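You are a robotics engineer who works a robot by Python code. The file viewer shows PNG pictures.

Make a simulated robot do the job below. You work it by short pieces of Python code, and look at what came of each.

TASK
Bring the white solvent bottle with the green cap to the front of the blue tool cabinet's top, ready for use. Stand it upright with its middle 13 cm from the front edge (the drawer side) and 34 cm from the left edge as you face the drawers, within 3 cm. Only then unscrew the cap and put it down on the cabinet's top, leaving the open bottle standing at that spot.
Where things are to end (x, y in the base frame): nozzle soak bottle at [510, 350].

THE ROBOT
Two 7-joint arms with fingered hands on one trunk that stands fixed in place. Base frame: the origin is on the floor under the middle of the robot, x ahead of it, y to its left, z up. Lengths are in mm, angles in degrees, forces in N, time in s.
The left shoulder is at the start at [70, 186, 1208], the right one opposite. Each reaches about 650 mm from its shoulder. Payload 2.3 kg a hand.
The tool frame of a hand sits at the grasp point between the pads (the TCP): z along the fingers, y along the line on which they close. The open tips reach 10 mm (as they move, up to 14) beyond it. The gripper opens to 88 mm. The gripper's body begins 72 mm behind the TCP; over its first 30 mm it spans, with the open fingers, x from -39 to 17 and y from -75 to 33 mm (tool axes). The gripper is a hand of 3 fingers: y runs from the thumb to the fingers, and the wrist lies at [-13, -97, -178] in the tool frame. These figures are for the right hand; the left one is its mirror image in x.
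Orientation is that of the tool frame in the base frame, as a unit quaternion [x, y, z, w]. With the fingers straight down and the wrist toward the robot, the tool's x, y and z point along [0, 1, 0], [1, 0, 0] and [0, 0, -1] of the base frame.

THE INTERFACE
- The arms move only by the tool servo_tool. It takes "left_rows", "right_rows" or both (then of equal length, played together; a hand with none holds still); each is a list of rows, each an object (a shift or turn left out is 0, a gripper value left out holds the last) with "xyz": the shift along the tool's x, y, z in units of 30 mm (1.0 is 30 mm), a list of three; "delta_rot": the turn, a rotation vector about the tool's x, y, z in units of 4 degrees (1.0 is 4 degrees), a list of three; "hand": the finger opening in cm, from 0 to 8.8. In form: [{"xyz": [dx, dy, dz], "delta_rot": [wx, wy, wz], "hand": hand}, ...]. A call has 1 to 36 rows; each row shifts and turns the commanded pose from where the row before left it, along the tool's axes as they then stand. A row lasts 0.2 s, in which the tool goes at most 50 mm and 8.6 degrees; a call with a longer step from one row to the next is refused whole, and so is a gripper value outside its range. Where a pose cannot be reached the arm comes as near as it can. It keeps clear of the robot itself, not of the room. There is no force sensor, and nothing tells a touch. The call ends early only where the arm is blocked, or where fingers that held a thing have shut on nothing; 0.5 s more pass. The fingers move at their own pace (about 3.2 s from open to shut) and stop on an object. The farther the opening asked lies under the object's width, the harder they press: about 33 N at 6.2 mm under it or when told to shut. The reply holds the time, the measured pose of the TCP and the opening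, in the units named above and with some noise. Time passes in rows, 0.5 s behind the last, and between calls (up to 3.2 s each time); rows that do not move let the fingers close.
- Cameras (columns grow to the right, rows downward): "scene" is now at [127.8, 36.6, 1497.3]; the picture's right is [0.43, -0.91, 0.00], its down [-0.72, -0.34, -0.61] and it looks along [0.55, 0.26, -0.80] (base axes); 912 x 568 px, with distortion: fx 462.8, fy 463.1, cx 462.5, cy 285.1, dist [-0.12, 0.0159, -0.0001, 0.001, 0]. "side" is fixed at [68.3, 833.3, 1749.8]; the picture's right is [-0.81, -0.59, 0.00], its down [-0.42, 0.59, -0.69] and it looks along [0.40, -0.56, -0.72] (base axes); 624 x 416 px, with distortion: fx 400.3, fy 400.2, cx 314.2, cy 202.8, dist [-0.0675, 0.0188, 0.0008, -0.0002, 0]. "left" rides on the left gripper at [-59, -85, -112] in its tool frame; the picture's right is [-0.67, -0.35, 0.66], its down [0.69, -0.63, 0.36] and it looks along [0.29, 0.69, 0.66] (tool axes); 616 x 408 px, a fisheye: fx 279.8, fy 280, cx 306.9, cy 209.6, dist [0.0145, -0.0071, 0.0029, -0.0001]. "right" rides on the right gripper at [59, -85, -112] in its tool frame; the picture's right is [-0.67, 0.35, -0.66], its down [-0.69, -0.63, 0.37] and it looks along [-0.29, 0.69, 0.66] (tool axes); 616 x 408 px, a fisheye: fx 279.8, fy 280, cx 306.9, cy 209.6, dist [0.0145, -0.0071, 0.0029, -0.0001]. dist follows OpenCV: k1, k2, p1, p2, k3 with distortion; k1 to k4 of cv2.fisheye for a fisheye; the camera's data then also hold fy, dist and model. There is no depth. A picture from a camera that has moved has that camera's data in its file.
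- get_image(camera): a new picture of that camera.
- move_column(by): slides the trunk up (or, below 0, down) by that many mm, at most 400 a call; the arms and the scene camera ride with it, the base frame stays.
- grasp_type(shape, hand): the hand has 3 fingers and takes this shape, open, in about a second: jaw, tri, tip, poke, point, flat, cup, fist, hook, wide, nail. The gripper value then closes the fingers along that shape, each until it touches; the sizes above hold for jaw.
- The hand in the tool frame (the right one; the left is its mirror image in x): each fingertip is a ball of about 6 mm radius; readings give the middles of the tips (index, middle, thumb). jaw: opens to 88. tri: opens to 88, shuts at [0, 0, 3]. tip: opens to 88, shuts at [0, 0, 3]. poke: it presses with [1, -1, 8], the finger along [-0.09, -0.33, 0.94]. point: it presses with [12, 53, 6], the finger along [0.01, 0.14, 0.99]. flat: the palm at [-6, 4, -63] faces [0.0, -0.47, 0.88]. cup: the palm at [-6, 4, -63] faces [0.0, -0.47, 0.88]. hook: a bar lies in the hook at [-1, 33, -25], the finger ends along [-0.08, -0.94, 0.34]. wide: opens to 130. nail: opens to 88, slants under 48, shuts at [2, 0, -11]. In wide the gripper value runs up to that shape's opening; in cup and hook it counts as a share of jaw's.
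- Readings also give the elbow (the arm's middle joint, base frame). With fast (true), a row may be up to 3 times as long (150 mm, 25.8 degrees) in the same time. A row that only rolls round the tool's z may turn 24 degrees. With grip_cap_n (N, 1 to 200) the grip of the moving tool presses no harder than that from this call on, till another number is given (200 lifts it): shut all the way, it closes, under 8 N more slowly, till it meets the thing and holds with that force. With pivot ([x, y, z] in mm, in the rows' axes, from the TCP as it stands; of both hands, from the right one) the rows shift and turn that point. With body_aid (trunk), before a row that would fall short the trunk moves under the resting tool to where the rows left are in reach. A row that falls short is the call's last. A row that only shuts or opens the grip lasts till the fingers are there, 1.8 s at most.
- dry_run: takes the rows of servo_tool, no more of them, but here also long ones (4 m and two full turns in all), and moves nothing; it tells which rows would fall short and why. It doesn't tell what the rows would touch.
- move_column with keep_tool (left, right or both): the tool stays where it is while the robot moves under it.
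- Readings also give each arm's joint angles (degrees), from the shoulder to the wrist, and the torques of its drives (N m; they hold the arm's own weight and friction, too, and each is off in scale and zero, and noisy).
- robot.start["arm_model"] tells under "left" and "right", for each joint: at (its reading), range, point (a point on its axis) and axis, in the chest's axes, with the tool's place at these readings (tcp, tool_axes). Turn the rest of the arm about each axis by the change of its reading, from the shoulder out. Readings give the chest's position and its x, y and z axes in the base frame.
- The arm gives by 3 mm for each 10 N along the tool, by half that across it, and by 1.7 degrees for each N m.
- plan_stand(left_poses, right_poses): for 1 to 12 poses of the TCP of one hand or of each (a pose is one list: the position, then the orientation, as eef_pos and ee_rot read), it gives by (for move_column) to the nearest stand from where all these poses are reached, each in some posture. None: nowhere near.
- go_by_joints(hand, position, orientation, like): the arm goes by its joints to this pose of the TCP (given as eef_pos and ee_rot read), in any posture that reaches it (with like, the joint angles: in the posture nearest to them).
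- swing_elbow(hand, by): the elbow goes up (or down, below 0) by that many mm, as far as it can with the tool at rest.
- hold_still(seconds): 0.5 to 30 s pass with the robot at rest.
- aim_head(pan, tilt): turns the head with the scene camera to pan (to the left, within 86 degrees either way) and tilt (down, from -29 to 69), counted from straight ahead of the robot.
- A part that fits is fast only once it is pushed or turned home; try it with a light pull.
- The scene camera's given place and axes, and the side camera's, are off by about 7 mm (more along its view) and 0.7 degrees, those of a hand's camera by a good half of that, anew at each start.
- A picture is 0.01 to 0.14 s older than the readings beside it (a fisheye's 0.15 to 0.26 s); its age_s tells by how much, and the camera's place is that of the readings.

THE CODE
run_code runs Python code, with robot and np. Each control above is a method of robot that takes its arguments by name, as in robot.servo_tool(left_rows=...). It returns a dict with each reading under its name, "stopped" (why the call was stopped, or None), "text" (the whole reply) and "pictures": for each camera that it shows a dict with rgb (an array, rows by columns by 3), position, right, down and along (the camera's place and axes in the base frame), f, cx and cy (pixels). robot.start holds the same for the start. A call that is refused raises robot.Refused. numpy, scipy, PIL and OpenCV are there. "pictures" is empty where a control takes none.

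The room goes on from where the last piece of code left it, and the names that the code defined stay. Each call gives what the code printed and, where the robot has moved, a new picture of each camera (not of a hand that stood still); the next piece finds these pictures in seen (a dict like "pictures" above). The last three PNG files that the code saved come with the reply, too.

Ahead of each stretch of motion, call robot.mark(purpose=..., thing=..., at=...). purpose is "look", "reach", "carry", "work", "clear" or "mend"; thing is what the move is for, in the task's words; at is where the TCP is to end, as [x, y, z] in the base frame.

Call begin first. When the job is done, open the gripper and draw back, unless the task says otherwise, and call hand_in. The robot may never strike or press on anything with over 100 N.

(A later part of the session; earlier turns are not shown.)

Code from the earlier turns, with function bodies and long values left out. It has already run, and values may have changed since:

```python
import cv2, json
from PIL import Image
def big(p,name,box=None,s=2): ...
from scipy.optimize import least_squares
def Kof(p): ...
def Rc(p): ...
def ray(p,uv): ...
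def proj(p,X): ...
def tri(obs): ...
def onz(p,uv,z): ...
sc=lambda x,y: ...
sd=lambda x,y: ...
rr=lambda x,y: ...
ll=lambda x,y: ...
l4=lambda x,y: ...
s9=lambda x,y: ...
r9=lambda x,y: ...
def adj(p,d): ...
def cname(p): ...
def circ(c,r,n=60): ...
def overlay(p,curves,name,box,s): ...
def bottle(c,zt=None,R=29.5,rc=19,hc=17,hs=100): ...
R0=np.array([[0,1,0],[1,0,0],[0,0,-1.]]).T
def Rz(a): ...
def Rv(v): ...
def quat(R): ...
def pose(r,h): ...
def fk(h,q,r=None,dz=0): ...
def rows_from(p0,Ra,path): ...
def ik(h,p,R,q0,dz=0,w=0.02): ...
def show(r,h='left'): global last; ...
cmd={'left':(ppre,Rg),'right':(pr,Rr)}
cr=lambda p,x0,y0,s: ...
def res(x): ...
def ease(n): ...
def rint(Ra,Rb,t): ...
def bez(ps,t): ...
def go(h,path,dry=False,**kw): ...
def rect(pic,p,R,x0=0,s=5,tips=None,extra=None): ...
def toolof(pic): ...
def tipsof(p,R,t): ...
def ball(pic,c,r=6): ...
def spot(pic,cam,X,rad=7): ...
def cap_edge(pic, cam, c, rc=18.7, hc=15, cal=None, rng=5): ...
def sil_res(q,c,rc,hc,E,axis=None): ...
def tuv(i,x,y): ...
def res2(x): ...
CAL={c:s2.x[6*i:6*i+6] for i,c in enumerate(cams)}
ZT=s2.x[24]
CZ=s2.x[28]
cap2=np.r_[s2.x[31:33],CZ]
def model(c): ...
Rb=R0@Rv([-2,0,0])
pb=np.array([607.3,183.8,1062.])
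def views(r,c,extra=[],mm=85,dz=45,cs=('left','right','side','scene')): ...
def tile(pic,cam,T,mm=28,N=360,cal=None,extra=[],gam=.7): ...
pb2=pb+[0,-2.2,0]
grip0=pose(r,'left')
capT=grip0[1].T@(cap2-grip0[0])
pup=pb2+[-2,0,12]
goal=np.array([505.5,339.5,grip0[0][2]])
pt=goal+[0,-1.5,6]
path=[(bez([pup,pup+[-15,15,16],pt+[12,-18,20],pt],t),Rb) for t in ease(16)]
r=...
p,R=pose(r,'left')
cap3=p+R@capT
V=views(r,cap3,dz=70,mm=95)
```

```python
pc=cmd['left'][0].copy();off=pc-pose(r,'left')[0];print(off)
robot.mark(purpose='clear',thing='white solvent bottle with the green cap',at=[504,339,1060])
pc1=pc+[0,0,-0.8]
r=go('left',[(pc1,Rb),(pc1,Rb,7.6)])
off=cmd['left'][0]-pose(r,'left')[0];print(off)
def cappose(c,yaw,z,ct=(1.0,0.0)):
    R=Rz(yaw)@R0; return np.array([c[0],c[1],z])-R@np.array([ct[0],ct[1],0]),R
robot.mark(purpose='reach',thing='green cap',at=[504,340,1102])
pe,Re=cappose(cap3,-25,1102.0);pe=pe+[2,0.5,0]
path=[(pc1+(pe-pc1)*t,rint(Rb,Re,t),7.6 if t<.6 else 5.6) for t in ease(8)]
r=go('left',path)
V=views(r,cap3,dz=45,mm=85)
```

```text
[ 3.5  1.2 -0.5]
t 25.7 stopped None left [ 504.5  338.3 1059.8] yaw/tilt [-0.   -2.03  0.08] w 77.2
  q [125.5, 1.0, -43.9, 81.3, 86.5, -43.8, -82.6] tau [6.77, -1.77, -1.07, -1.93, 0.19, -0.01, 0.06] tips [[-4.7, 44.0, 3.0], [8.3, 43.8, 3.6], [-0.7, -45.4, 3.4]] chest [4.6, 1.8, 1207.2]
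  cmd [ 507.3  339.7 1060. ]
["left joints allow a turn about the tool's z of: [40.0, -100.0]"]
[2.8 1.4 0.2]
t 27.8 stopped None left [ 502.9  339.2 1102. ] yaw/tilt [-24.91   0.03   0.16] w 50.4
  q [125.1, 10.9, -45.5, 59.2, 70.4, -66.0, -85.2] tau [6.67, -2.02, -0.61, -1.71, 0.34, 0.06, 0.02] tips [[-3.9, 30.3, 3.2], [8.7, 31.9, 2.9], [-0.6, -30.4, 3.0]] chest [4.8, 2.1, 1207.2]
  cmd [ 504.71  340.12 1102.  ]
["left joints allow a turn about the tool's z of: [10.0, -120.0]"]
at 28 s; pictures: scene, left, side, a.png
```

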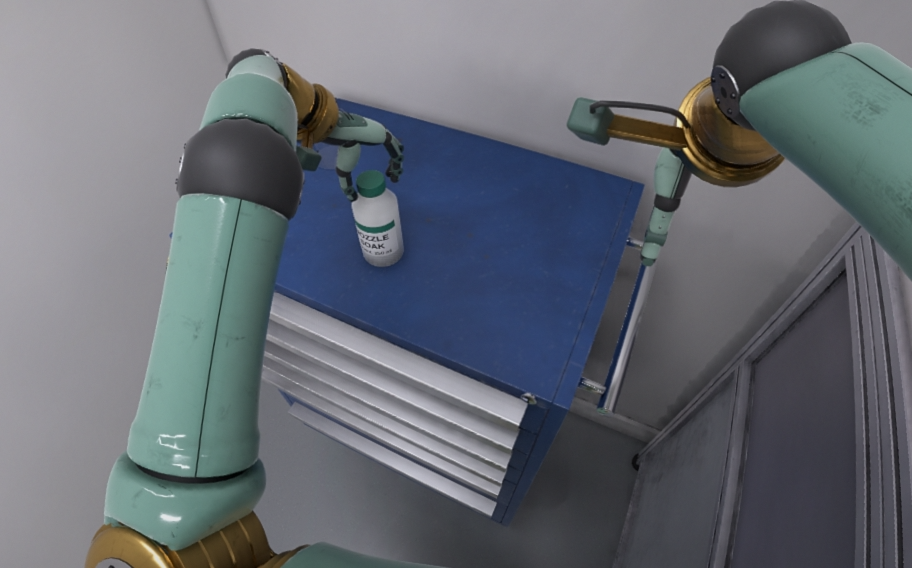

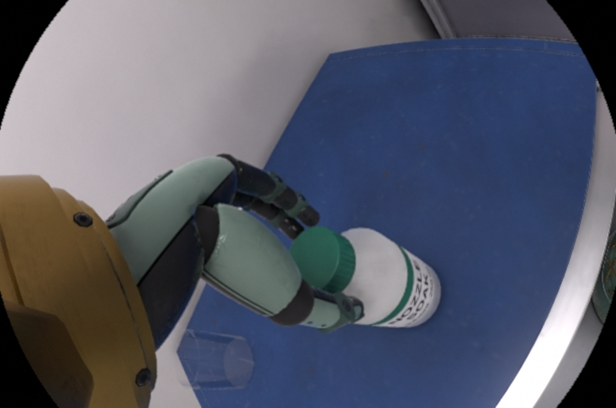

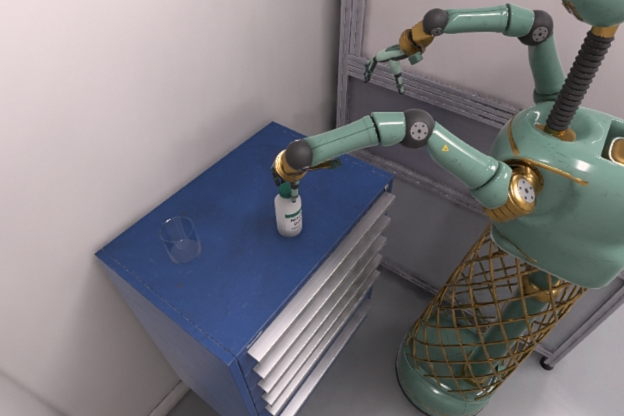

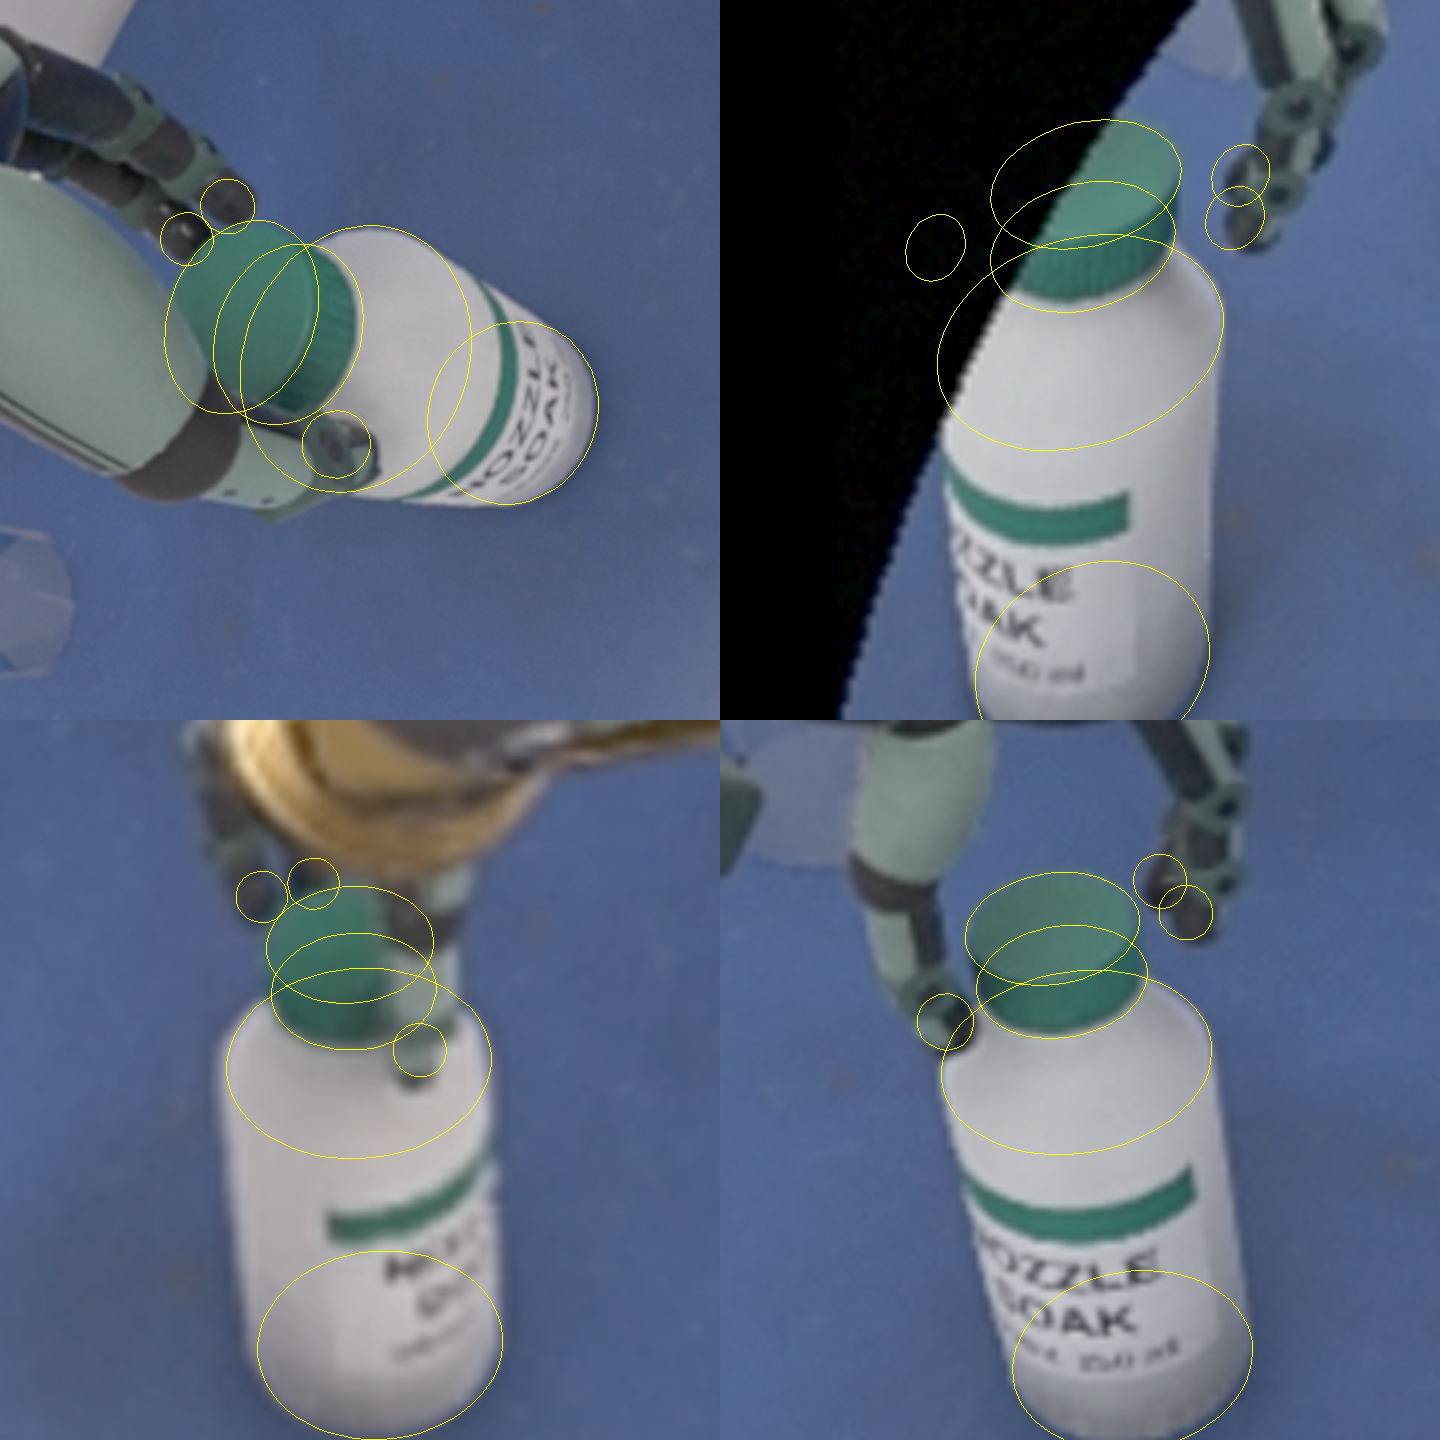

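```python
def fitcap(V,c,cs=('left','right','scene','side'),free=True):
    E={k:cap_edge(V[k],k,c,rc=18.3,hc=14.5,rng=4) for k in cs};Qs={k:adj(V[k],CAL[k]) for k in cs}
    def f(x): return np.concatenate([sil_res(Qs[k],x[:3],x[3],x[4],E[k]) for k in cs if len(E[k])]+[[(x[3]-18.3)*2,(x[4]-14.8)*1]])
    s=least_squares(f,np.r_[c,18.3,14.5],loss='soft_l1',f_scale=.5);print({k:len(v) for k,v in E.items()},s.x,np.std(s.fun))
    for k in cs:
        if len(E[k])>15:
            s1=least_squares(lambda x:sil_res(Qs[k],np.r_[x,s.x[2]],s.x[3],s.x[4],E[k]),s.x[:2],loss='soft_l1',f_scale=.5);print('  ',k,s1.x)
    return s.x[:3]
V6=V;c6=fitcap(V,cap3+[1.5,1,0]);p,R=pose(r,'left');print(R.T@(c6-p))
Image.fromarray(np.hstack([tile(V[k],k,[c6-[0,0,10]],mm=45,N=800)[0] for k in('left','scene')])).save('a.png')
```

```text
{'left': 38, 'right': 58, 'scene': 82, 'side': 39} [ 503.86  341.14 1107.42   18.58   14.78] 0.6414058562595841
   left [503.79 341.14]
   right [504.21 341.88]
   scene [503.81 340.74]
   side [503.84 341.44]
[ 2.17  0.05 -5.41]
at 28 s; pictures: a.png
```

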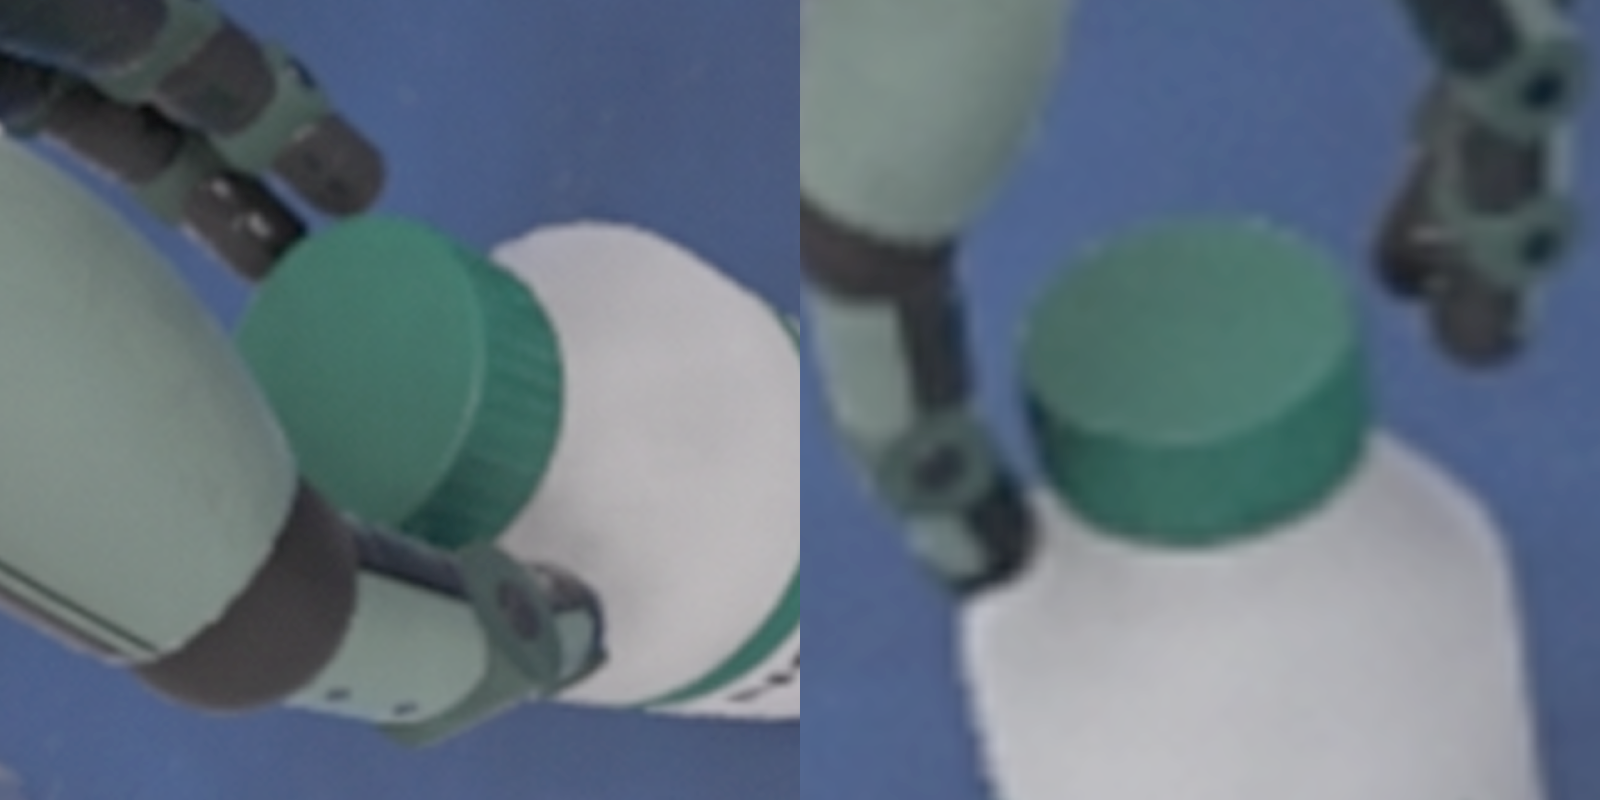

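```python
robot.mark(purpose='reach',thing='green cap',at=[503,340,1102])
pe=cmd['left'][0]+Re@[1.0,0,0]
r=go('left',[(pe,Re,4.6),(pe,Re,0.0)],grip_cap_n=16)
V=views(r,c6,dz=20,mm=55);V7=V
c7=fitcap(V,c6);p,R=pose(r,'left');print(R.T@(c7-p))
Image.fromarray(np.hstack([tile(V[k],k,[c6-[0,0,10]],mm=45,N=800)[0] for k in('left','scene')])).save('b.png')
```

```text
t 29.7 stopped None left [ 503.2  340.4 1101.7] yaw/tilt [-24.75   0.03   0.16] w 29.3
  q [124.8, 11.2, -45.4, 58.7, 70.4, -66.0, -85.0] tau [7.07, -2.5, -0.66, -2.06, 0.29, -0.08, 0.04] tips [[-5.6, 19.4, 2.8], [8.6, 21.5, 3.2], [0.1, -21.9, 1.7]] chest [6.9, 3.0, 1208.0]
  cmd [ 505.13  341.03 1102.  ]
["left joints allow a turn about the tool's z of: [10.0, -120.0]"]
{'left': 28, 'right': 51, 'scene': 67, 'side': 33} [ 505.24  341.32 1107.05   18.98   13.76] 0.7461969932935905
   left [505.38 341.2 ]
   right [505.67 341.79]
   scene [504.44 341.32]
   side [504.84 341.65]
[ 1.7   1.47 -5.35]
at 30 s; pictures: scene, left, side, a.png, b.png
```

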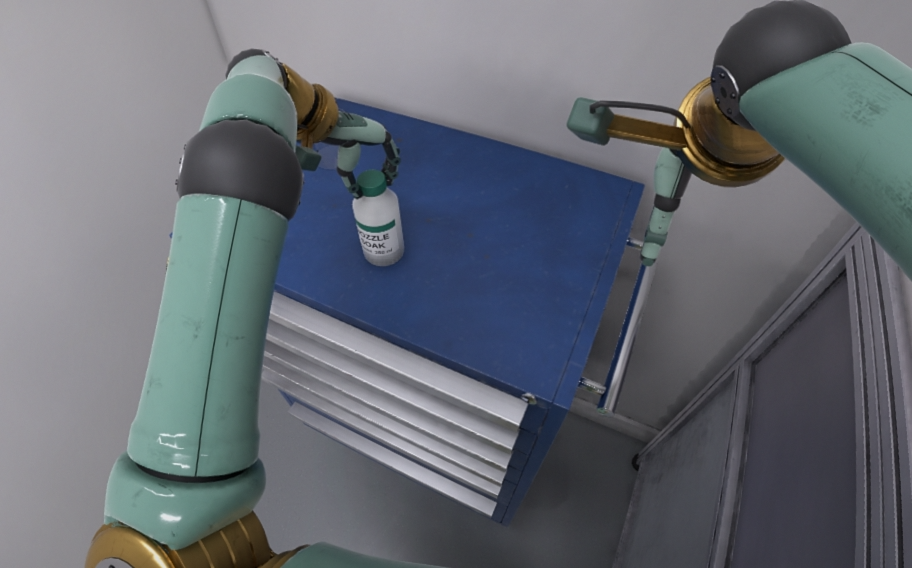

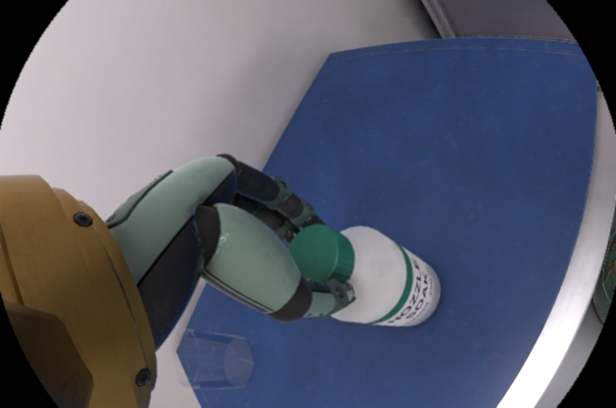

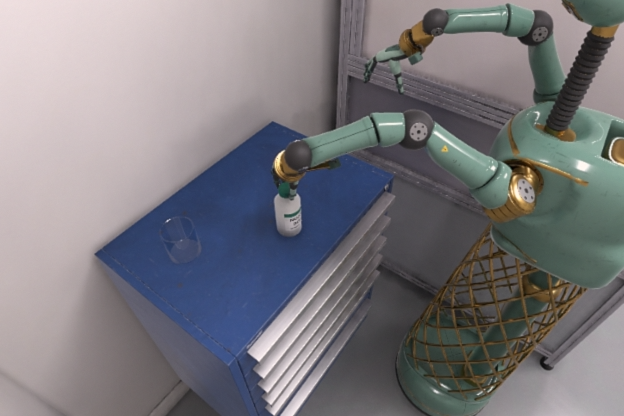

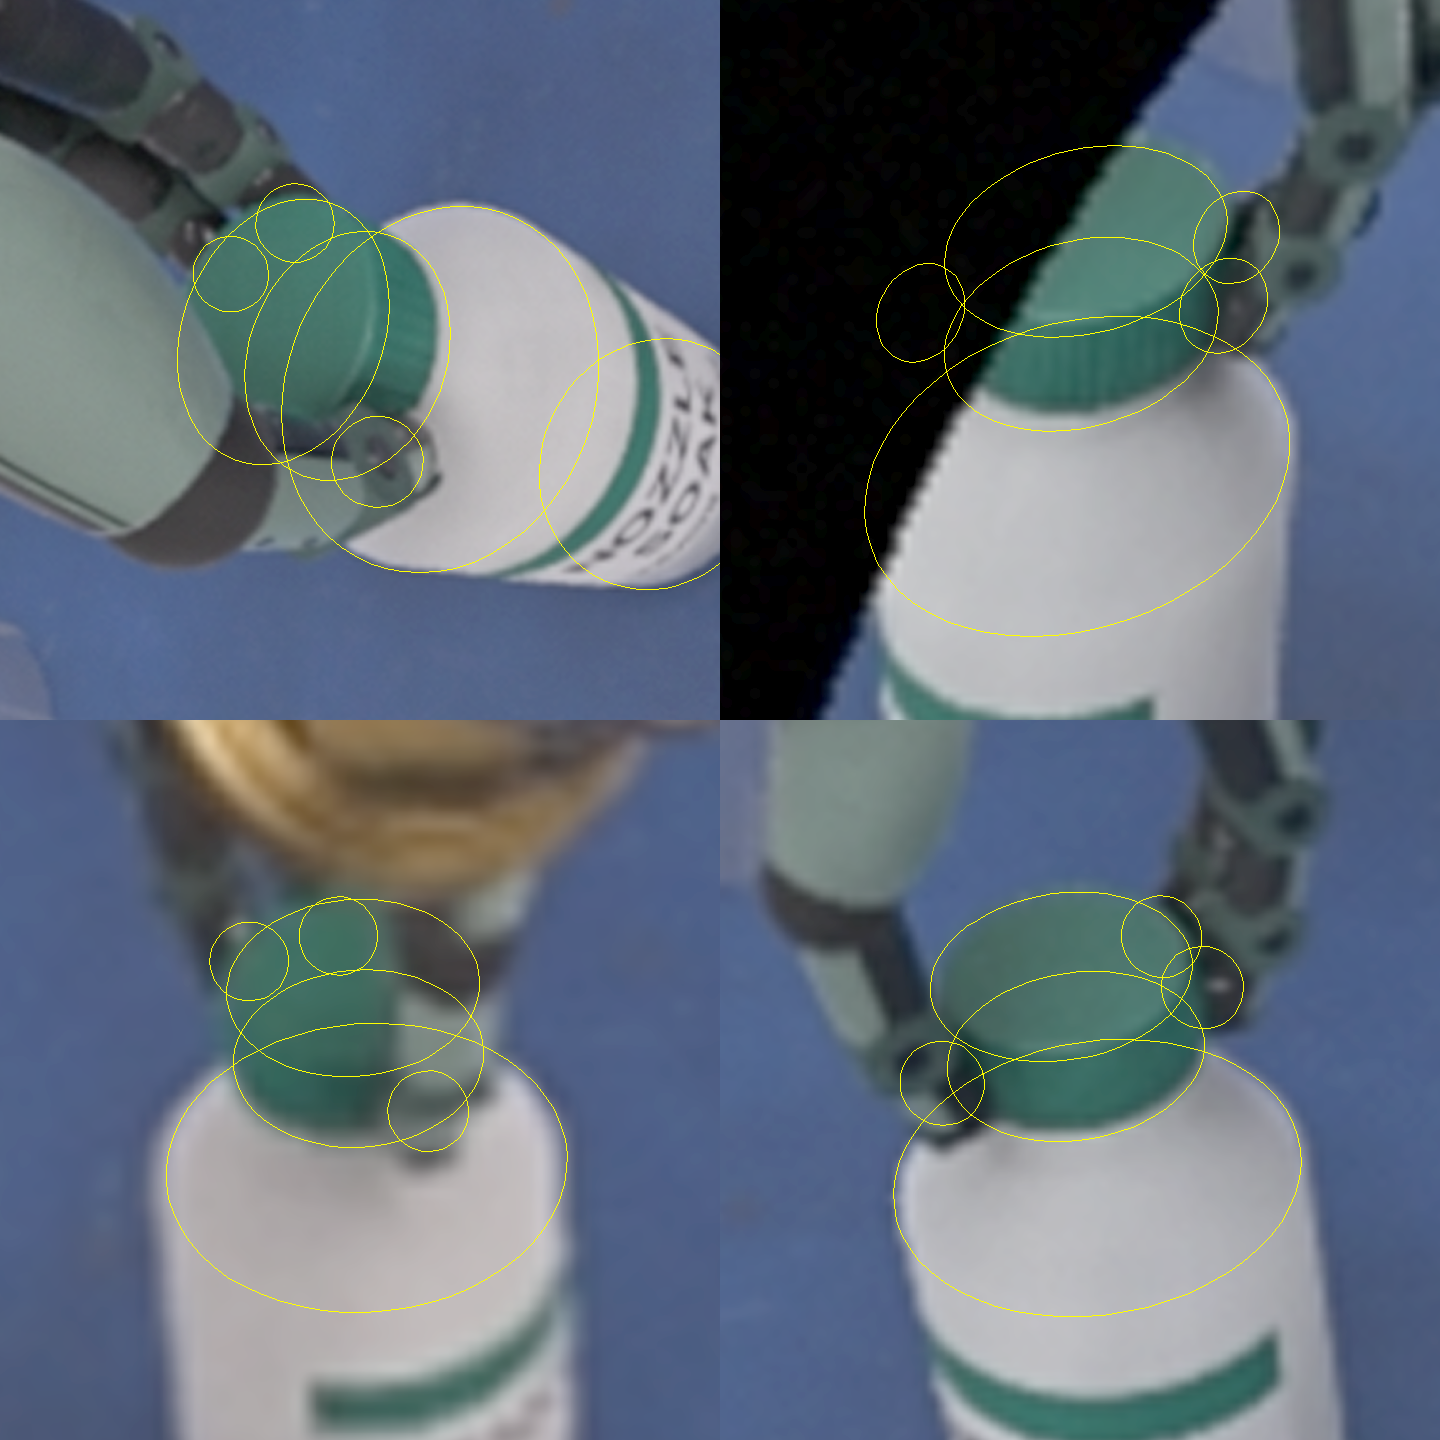

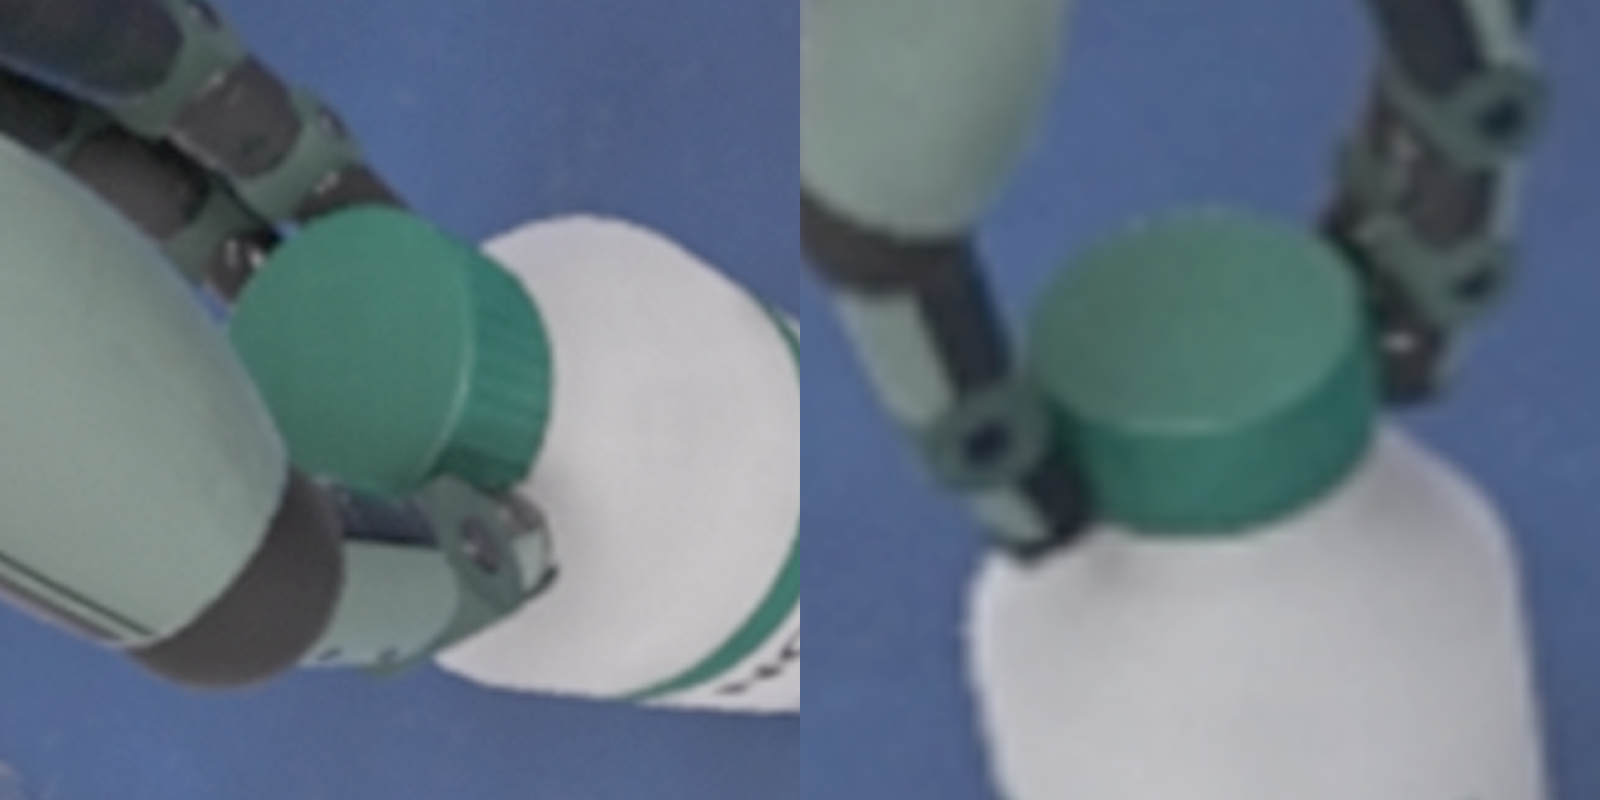

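```python
def wrench(r,r0,h='left'):
    a,B,J,A=fk(h,r[h+'_joint angles']);Jv=np.cross(A,(a-J)/1000);dt=np.array(r[h+'_joint torques'])-np.array(r0[h+'_joint torques'])
    W=1/np.array([.4,.4,.2,.25,.06,.08,.04]);return np.linalg.lstsq(Jv*W[:,None],dt*W,rcond=None)[0]
rg0=r;ct=np.array([1.5,0.5,0]);axis_cmd=cmd['left'][0]+Re@ct
def twist(yaw,z,ax=None):
    ax=axis_cmd if ax is None else ax;R=Rz(yaw)@R0;return np.array([ax[0],ax[1],z])-R@ct,R
robot.mark(purpose='work',thing='green cap',at=[504,341,1098])
r=go('left',[twist(-25,1102),twist(-25,1100),twist(-25,1097.5)],grip_cap_n=26);print(wrench(r,rg0))
V=views(r,c6,dz=20,mm=55);V8=V
Image.fromarray(np.hstack([tile(V[k],k,[c6-[0,0,10]],mm=45,N=800)[0] for k in('left','scene')])).save('b.png')
```

```text
t 30.7 stopped None left [ 502.7  341.1 1101.5] yaw/tilt [-24.91  -0.12   0.19] w 26.0
  q [124.4, 11.6, -45.2, 58.3, 70.5, -65.8, -85.2] tau [3.45, -0.62, -0.38, -0.79, -0.27, -0.06, 0.04] tips [[-2.8, 20.3, 2.7], [10.3, 21.3, 2.8], [0.1, -21.9, 1.7]] chest [5.2, 1.5, 1207.8]
  cmd [ 505.13  341.03 1097.5 ]
["left joints allow a turn about the tool's z of: [10.0, -120.0]"]
[ 0.57 -0.05 -7.43]
at 31 s; pictures: scene, left, side, a.png, b.png
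```

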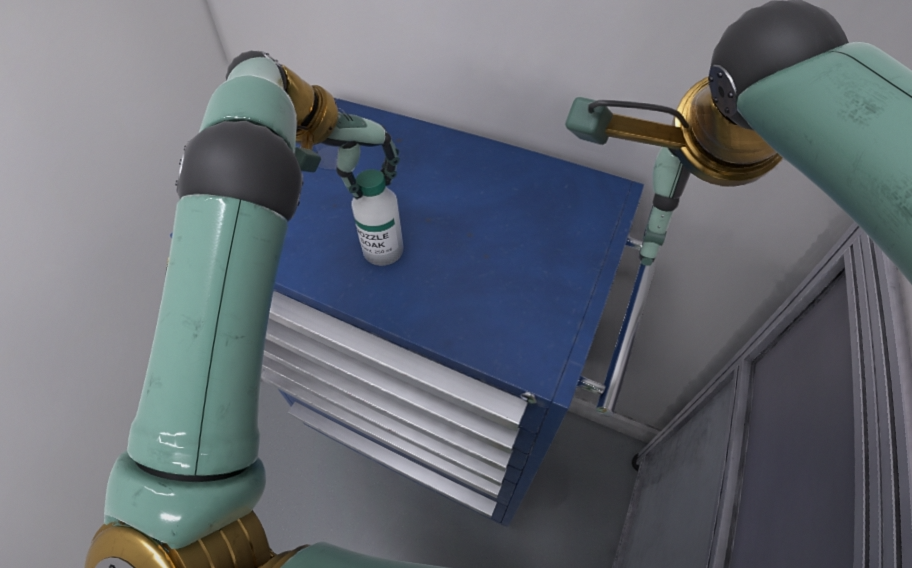

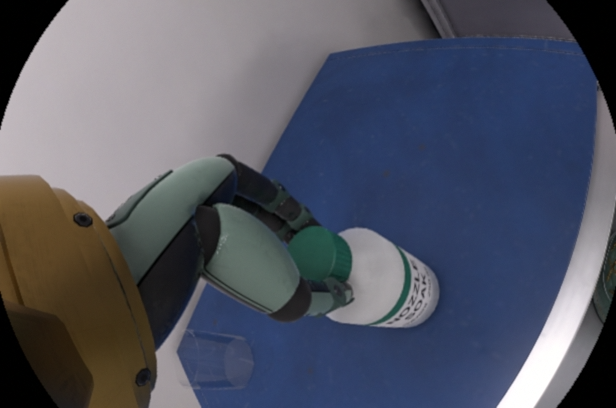

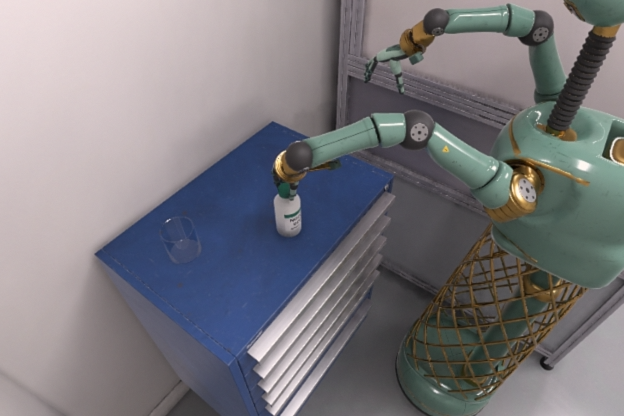

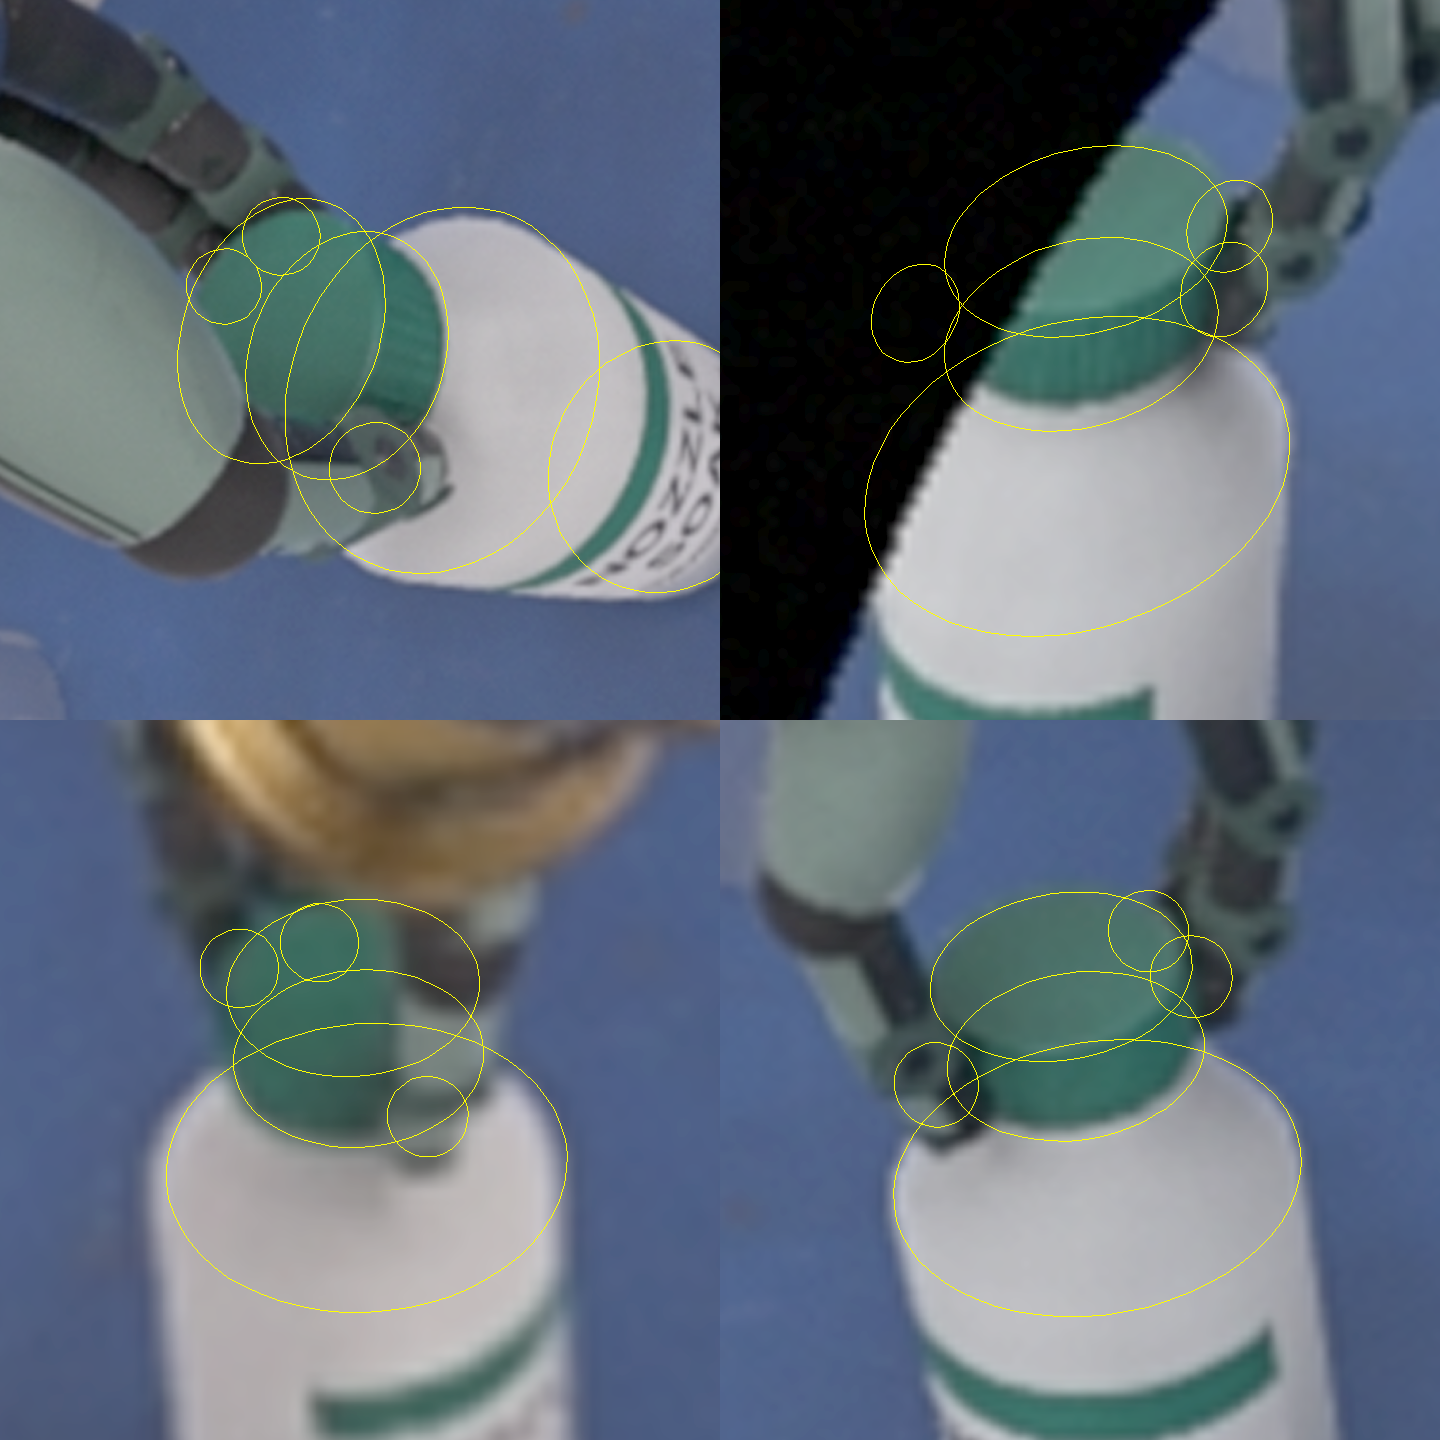

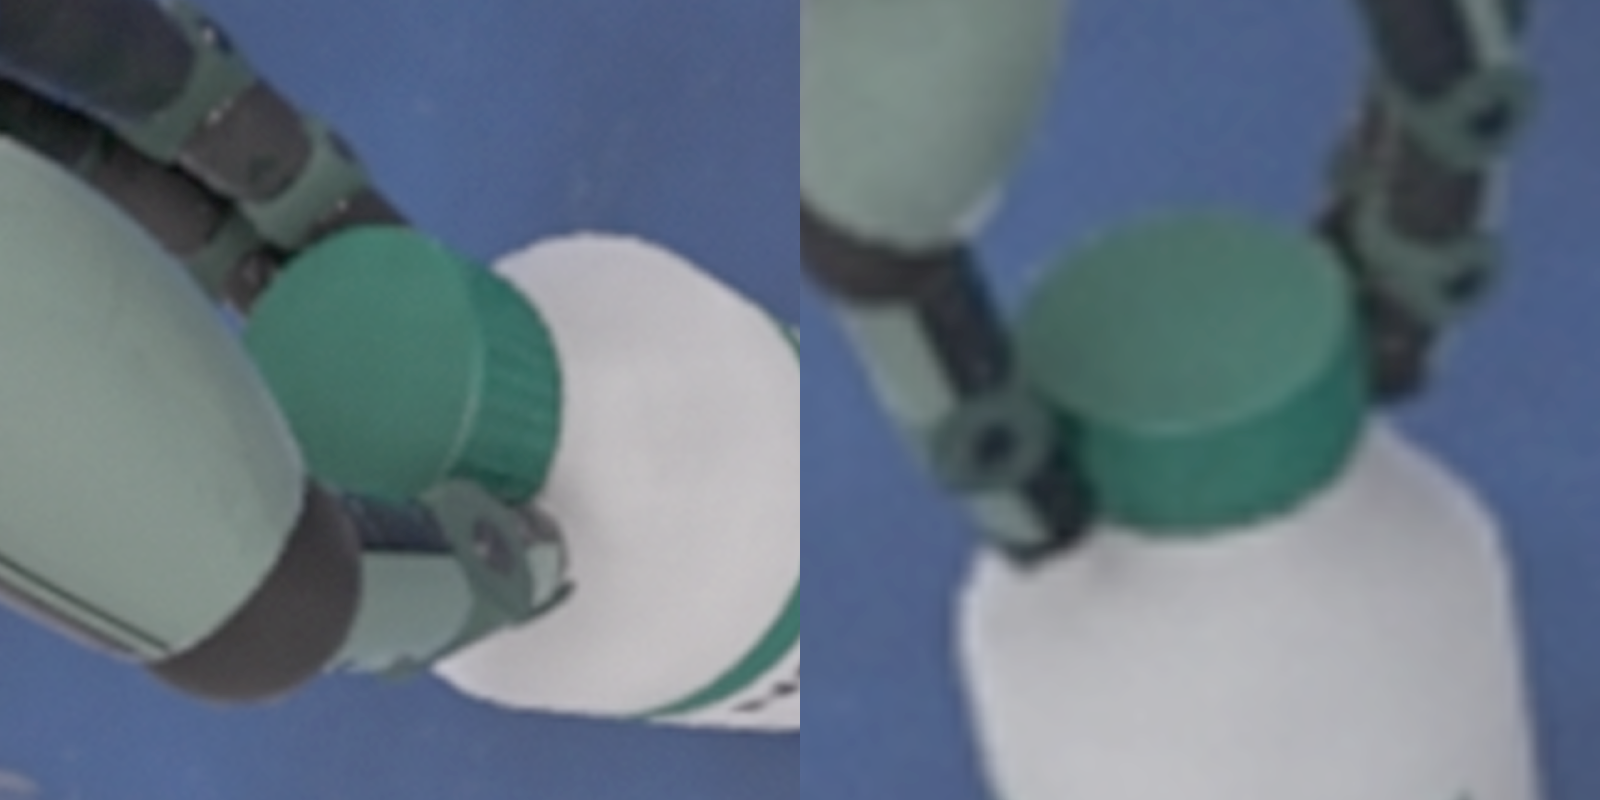

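```python
def unwrap(pic,cam,c,rad,z0,z1,a0=90,a1=330,sa=5,sz=4):
    A,Z=np.meshgrid(np.radians(np.arange(a0,a1,1/sa)),np.arange(z1,z0,-1/sz));q=adj(pic,CAL[cam])
    X=np.c_[c[0]+rad*np.cos(A).ravel(),c[1]+rad*np.sin(A).ravel(),Z.ravel()];uv=proj(q,X).astype(np.float32).reshape(*A.shape,2)
    im=cv2.remap(pic['rgb'],uv[...,0],uv[...,1],cv2.INTER_CUBIC)
    vis=((q['position'][0]-X[:,0])*np.cos(A).ravel()+(q['position'][1]-X[:,1])*np.sin(A).ravel()).reshape(A.shape)>0;im[~vis]=0
    for a in range(a0,a1,10):
        cv2.line(im,((a-a0)*sa,0),((a-a0)*sa,6),(255,0,0),1)
        if a%30==0: cv2.putText(im,str(a),((a-a0)*sa,20),0,.5,(255,0,0),1)
    return im
def labels(Vs,c,name='b.png'):
    Image.fromarray(np.vstack([unwrap(V[k],k,c,30.5,ZT+45,ZT+85) for k in('scene','right','left') for V in Vs])).save(name)
path=[twist(-25,1094.5),twist(-25,1091.5)]+[twist(y,1091.5) for y in(-23,-19,-14,-9,-5,-3)]
r=go('left',path,grip_cap_n=24);print(wrench(r,rg0))
V=views(r,c6,dz=20,mm=55);V9=V
labels([V8,V9],c7)
```

```text
t 32.6 stopped None left [ 502.4  338.7 1098.6] yaw/tilt [-3.24 -0.64  0.18] w 26.2
  q [126.5, 1.4, -48.6, 73.1, 77.8, -52.2, -73.5] tau [-1.47, 0.27, 0.0, 1.53, -0.88, -0.15, 0.04] tips [[-5.3, 18.2, 3.5], [10.3, 21.3, 2.8], [8.1, -21.9, 0.9]] chest [-0.2, -1.1, 1208.6]
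  cmd [ 505.64  340.71 1091.5 ]
["left joints allow a turn about the tool's z of: [40.0, -100.0]"]
[  1.11   1.5  -16.37]
at 33 s; pictures: scene, left, side, a.png, b.png
```

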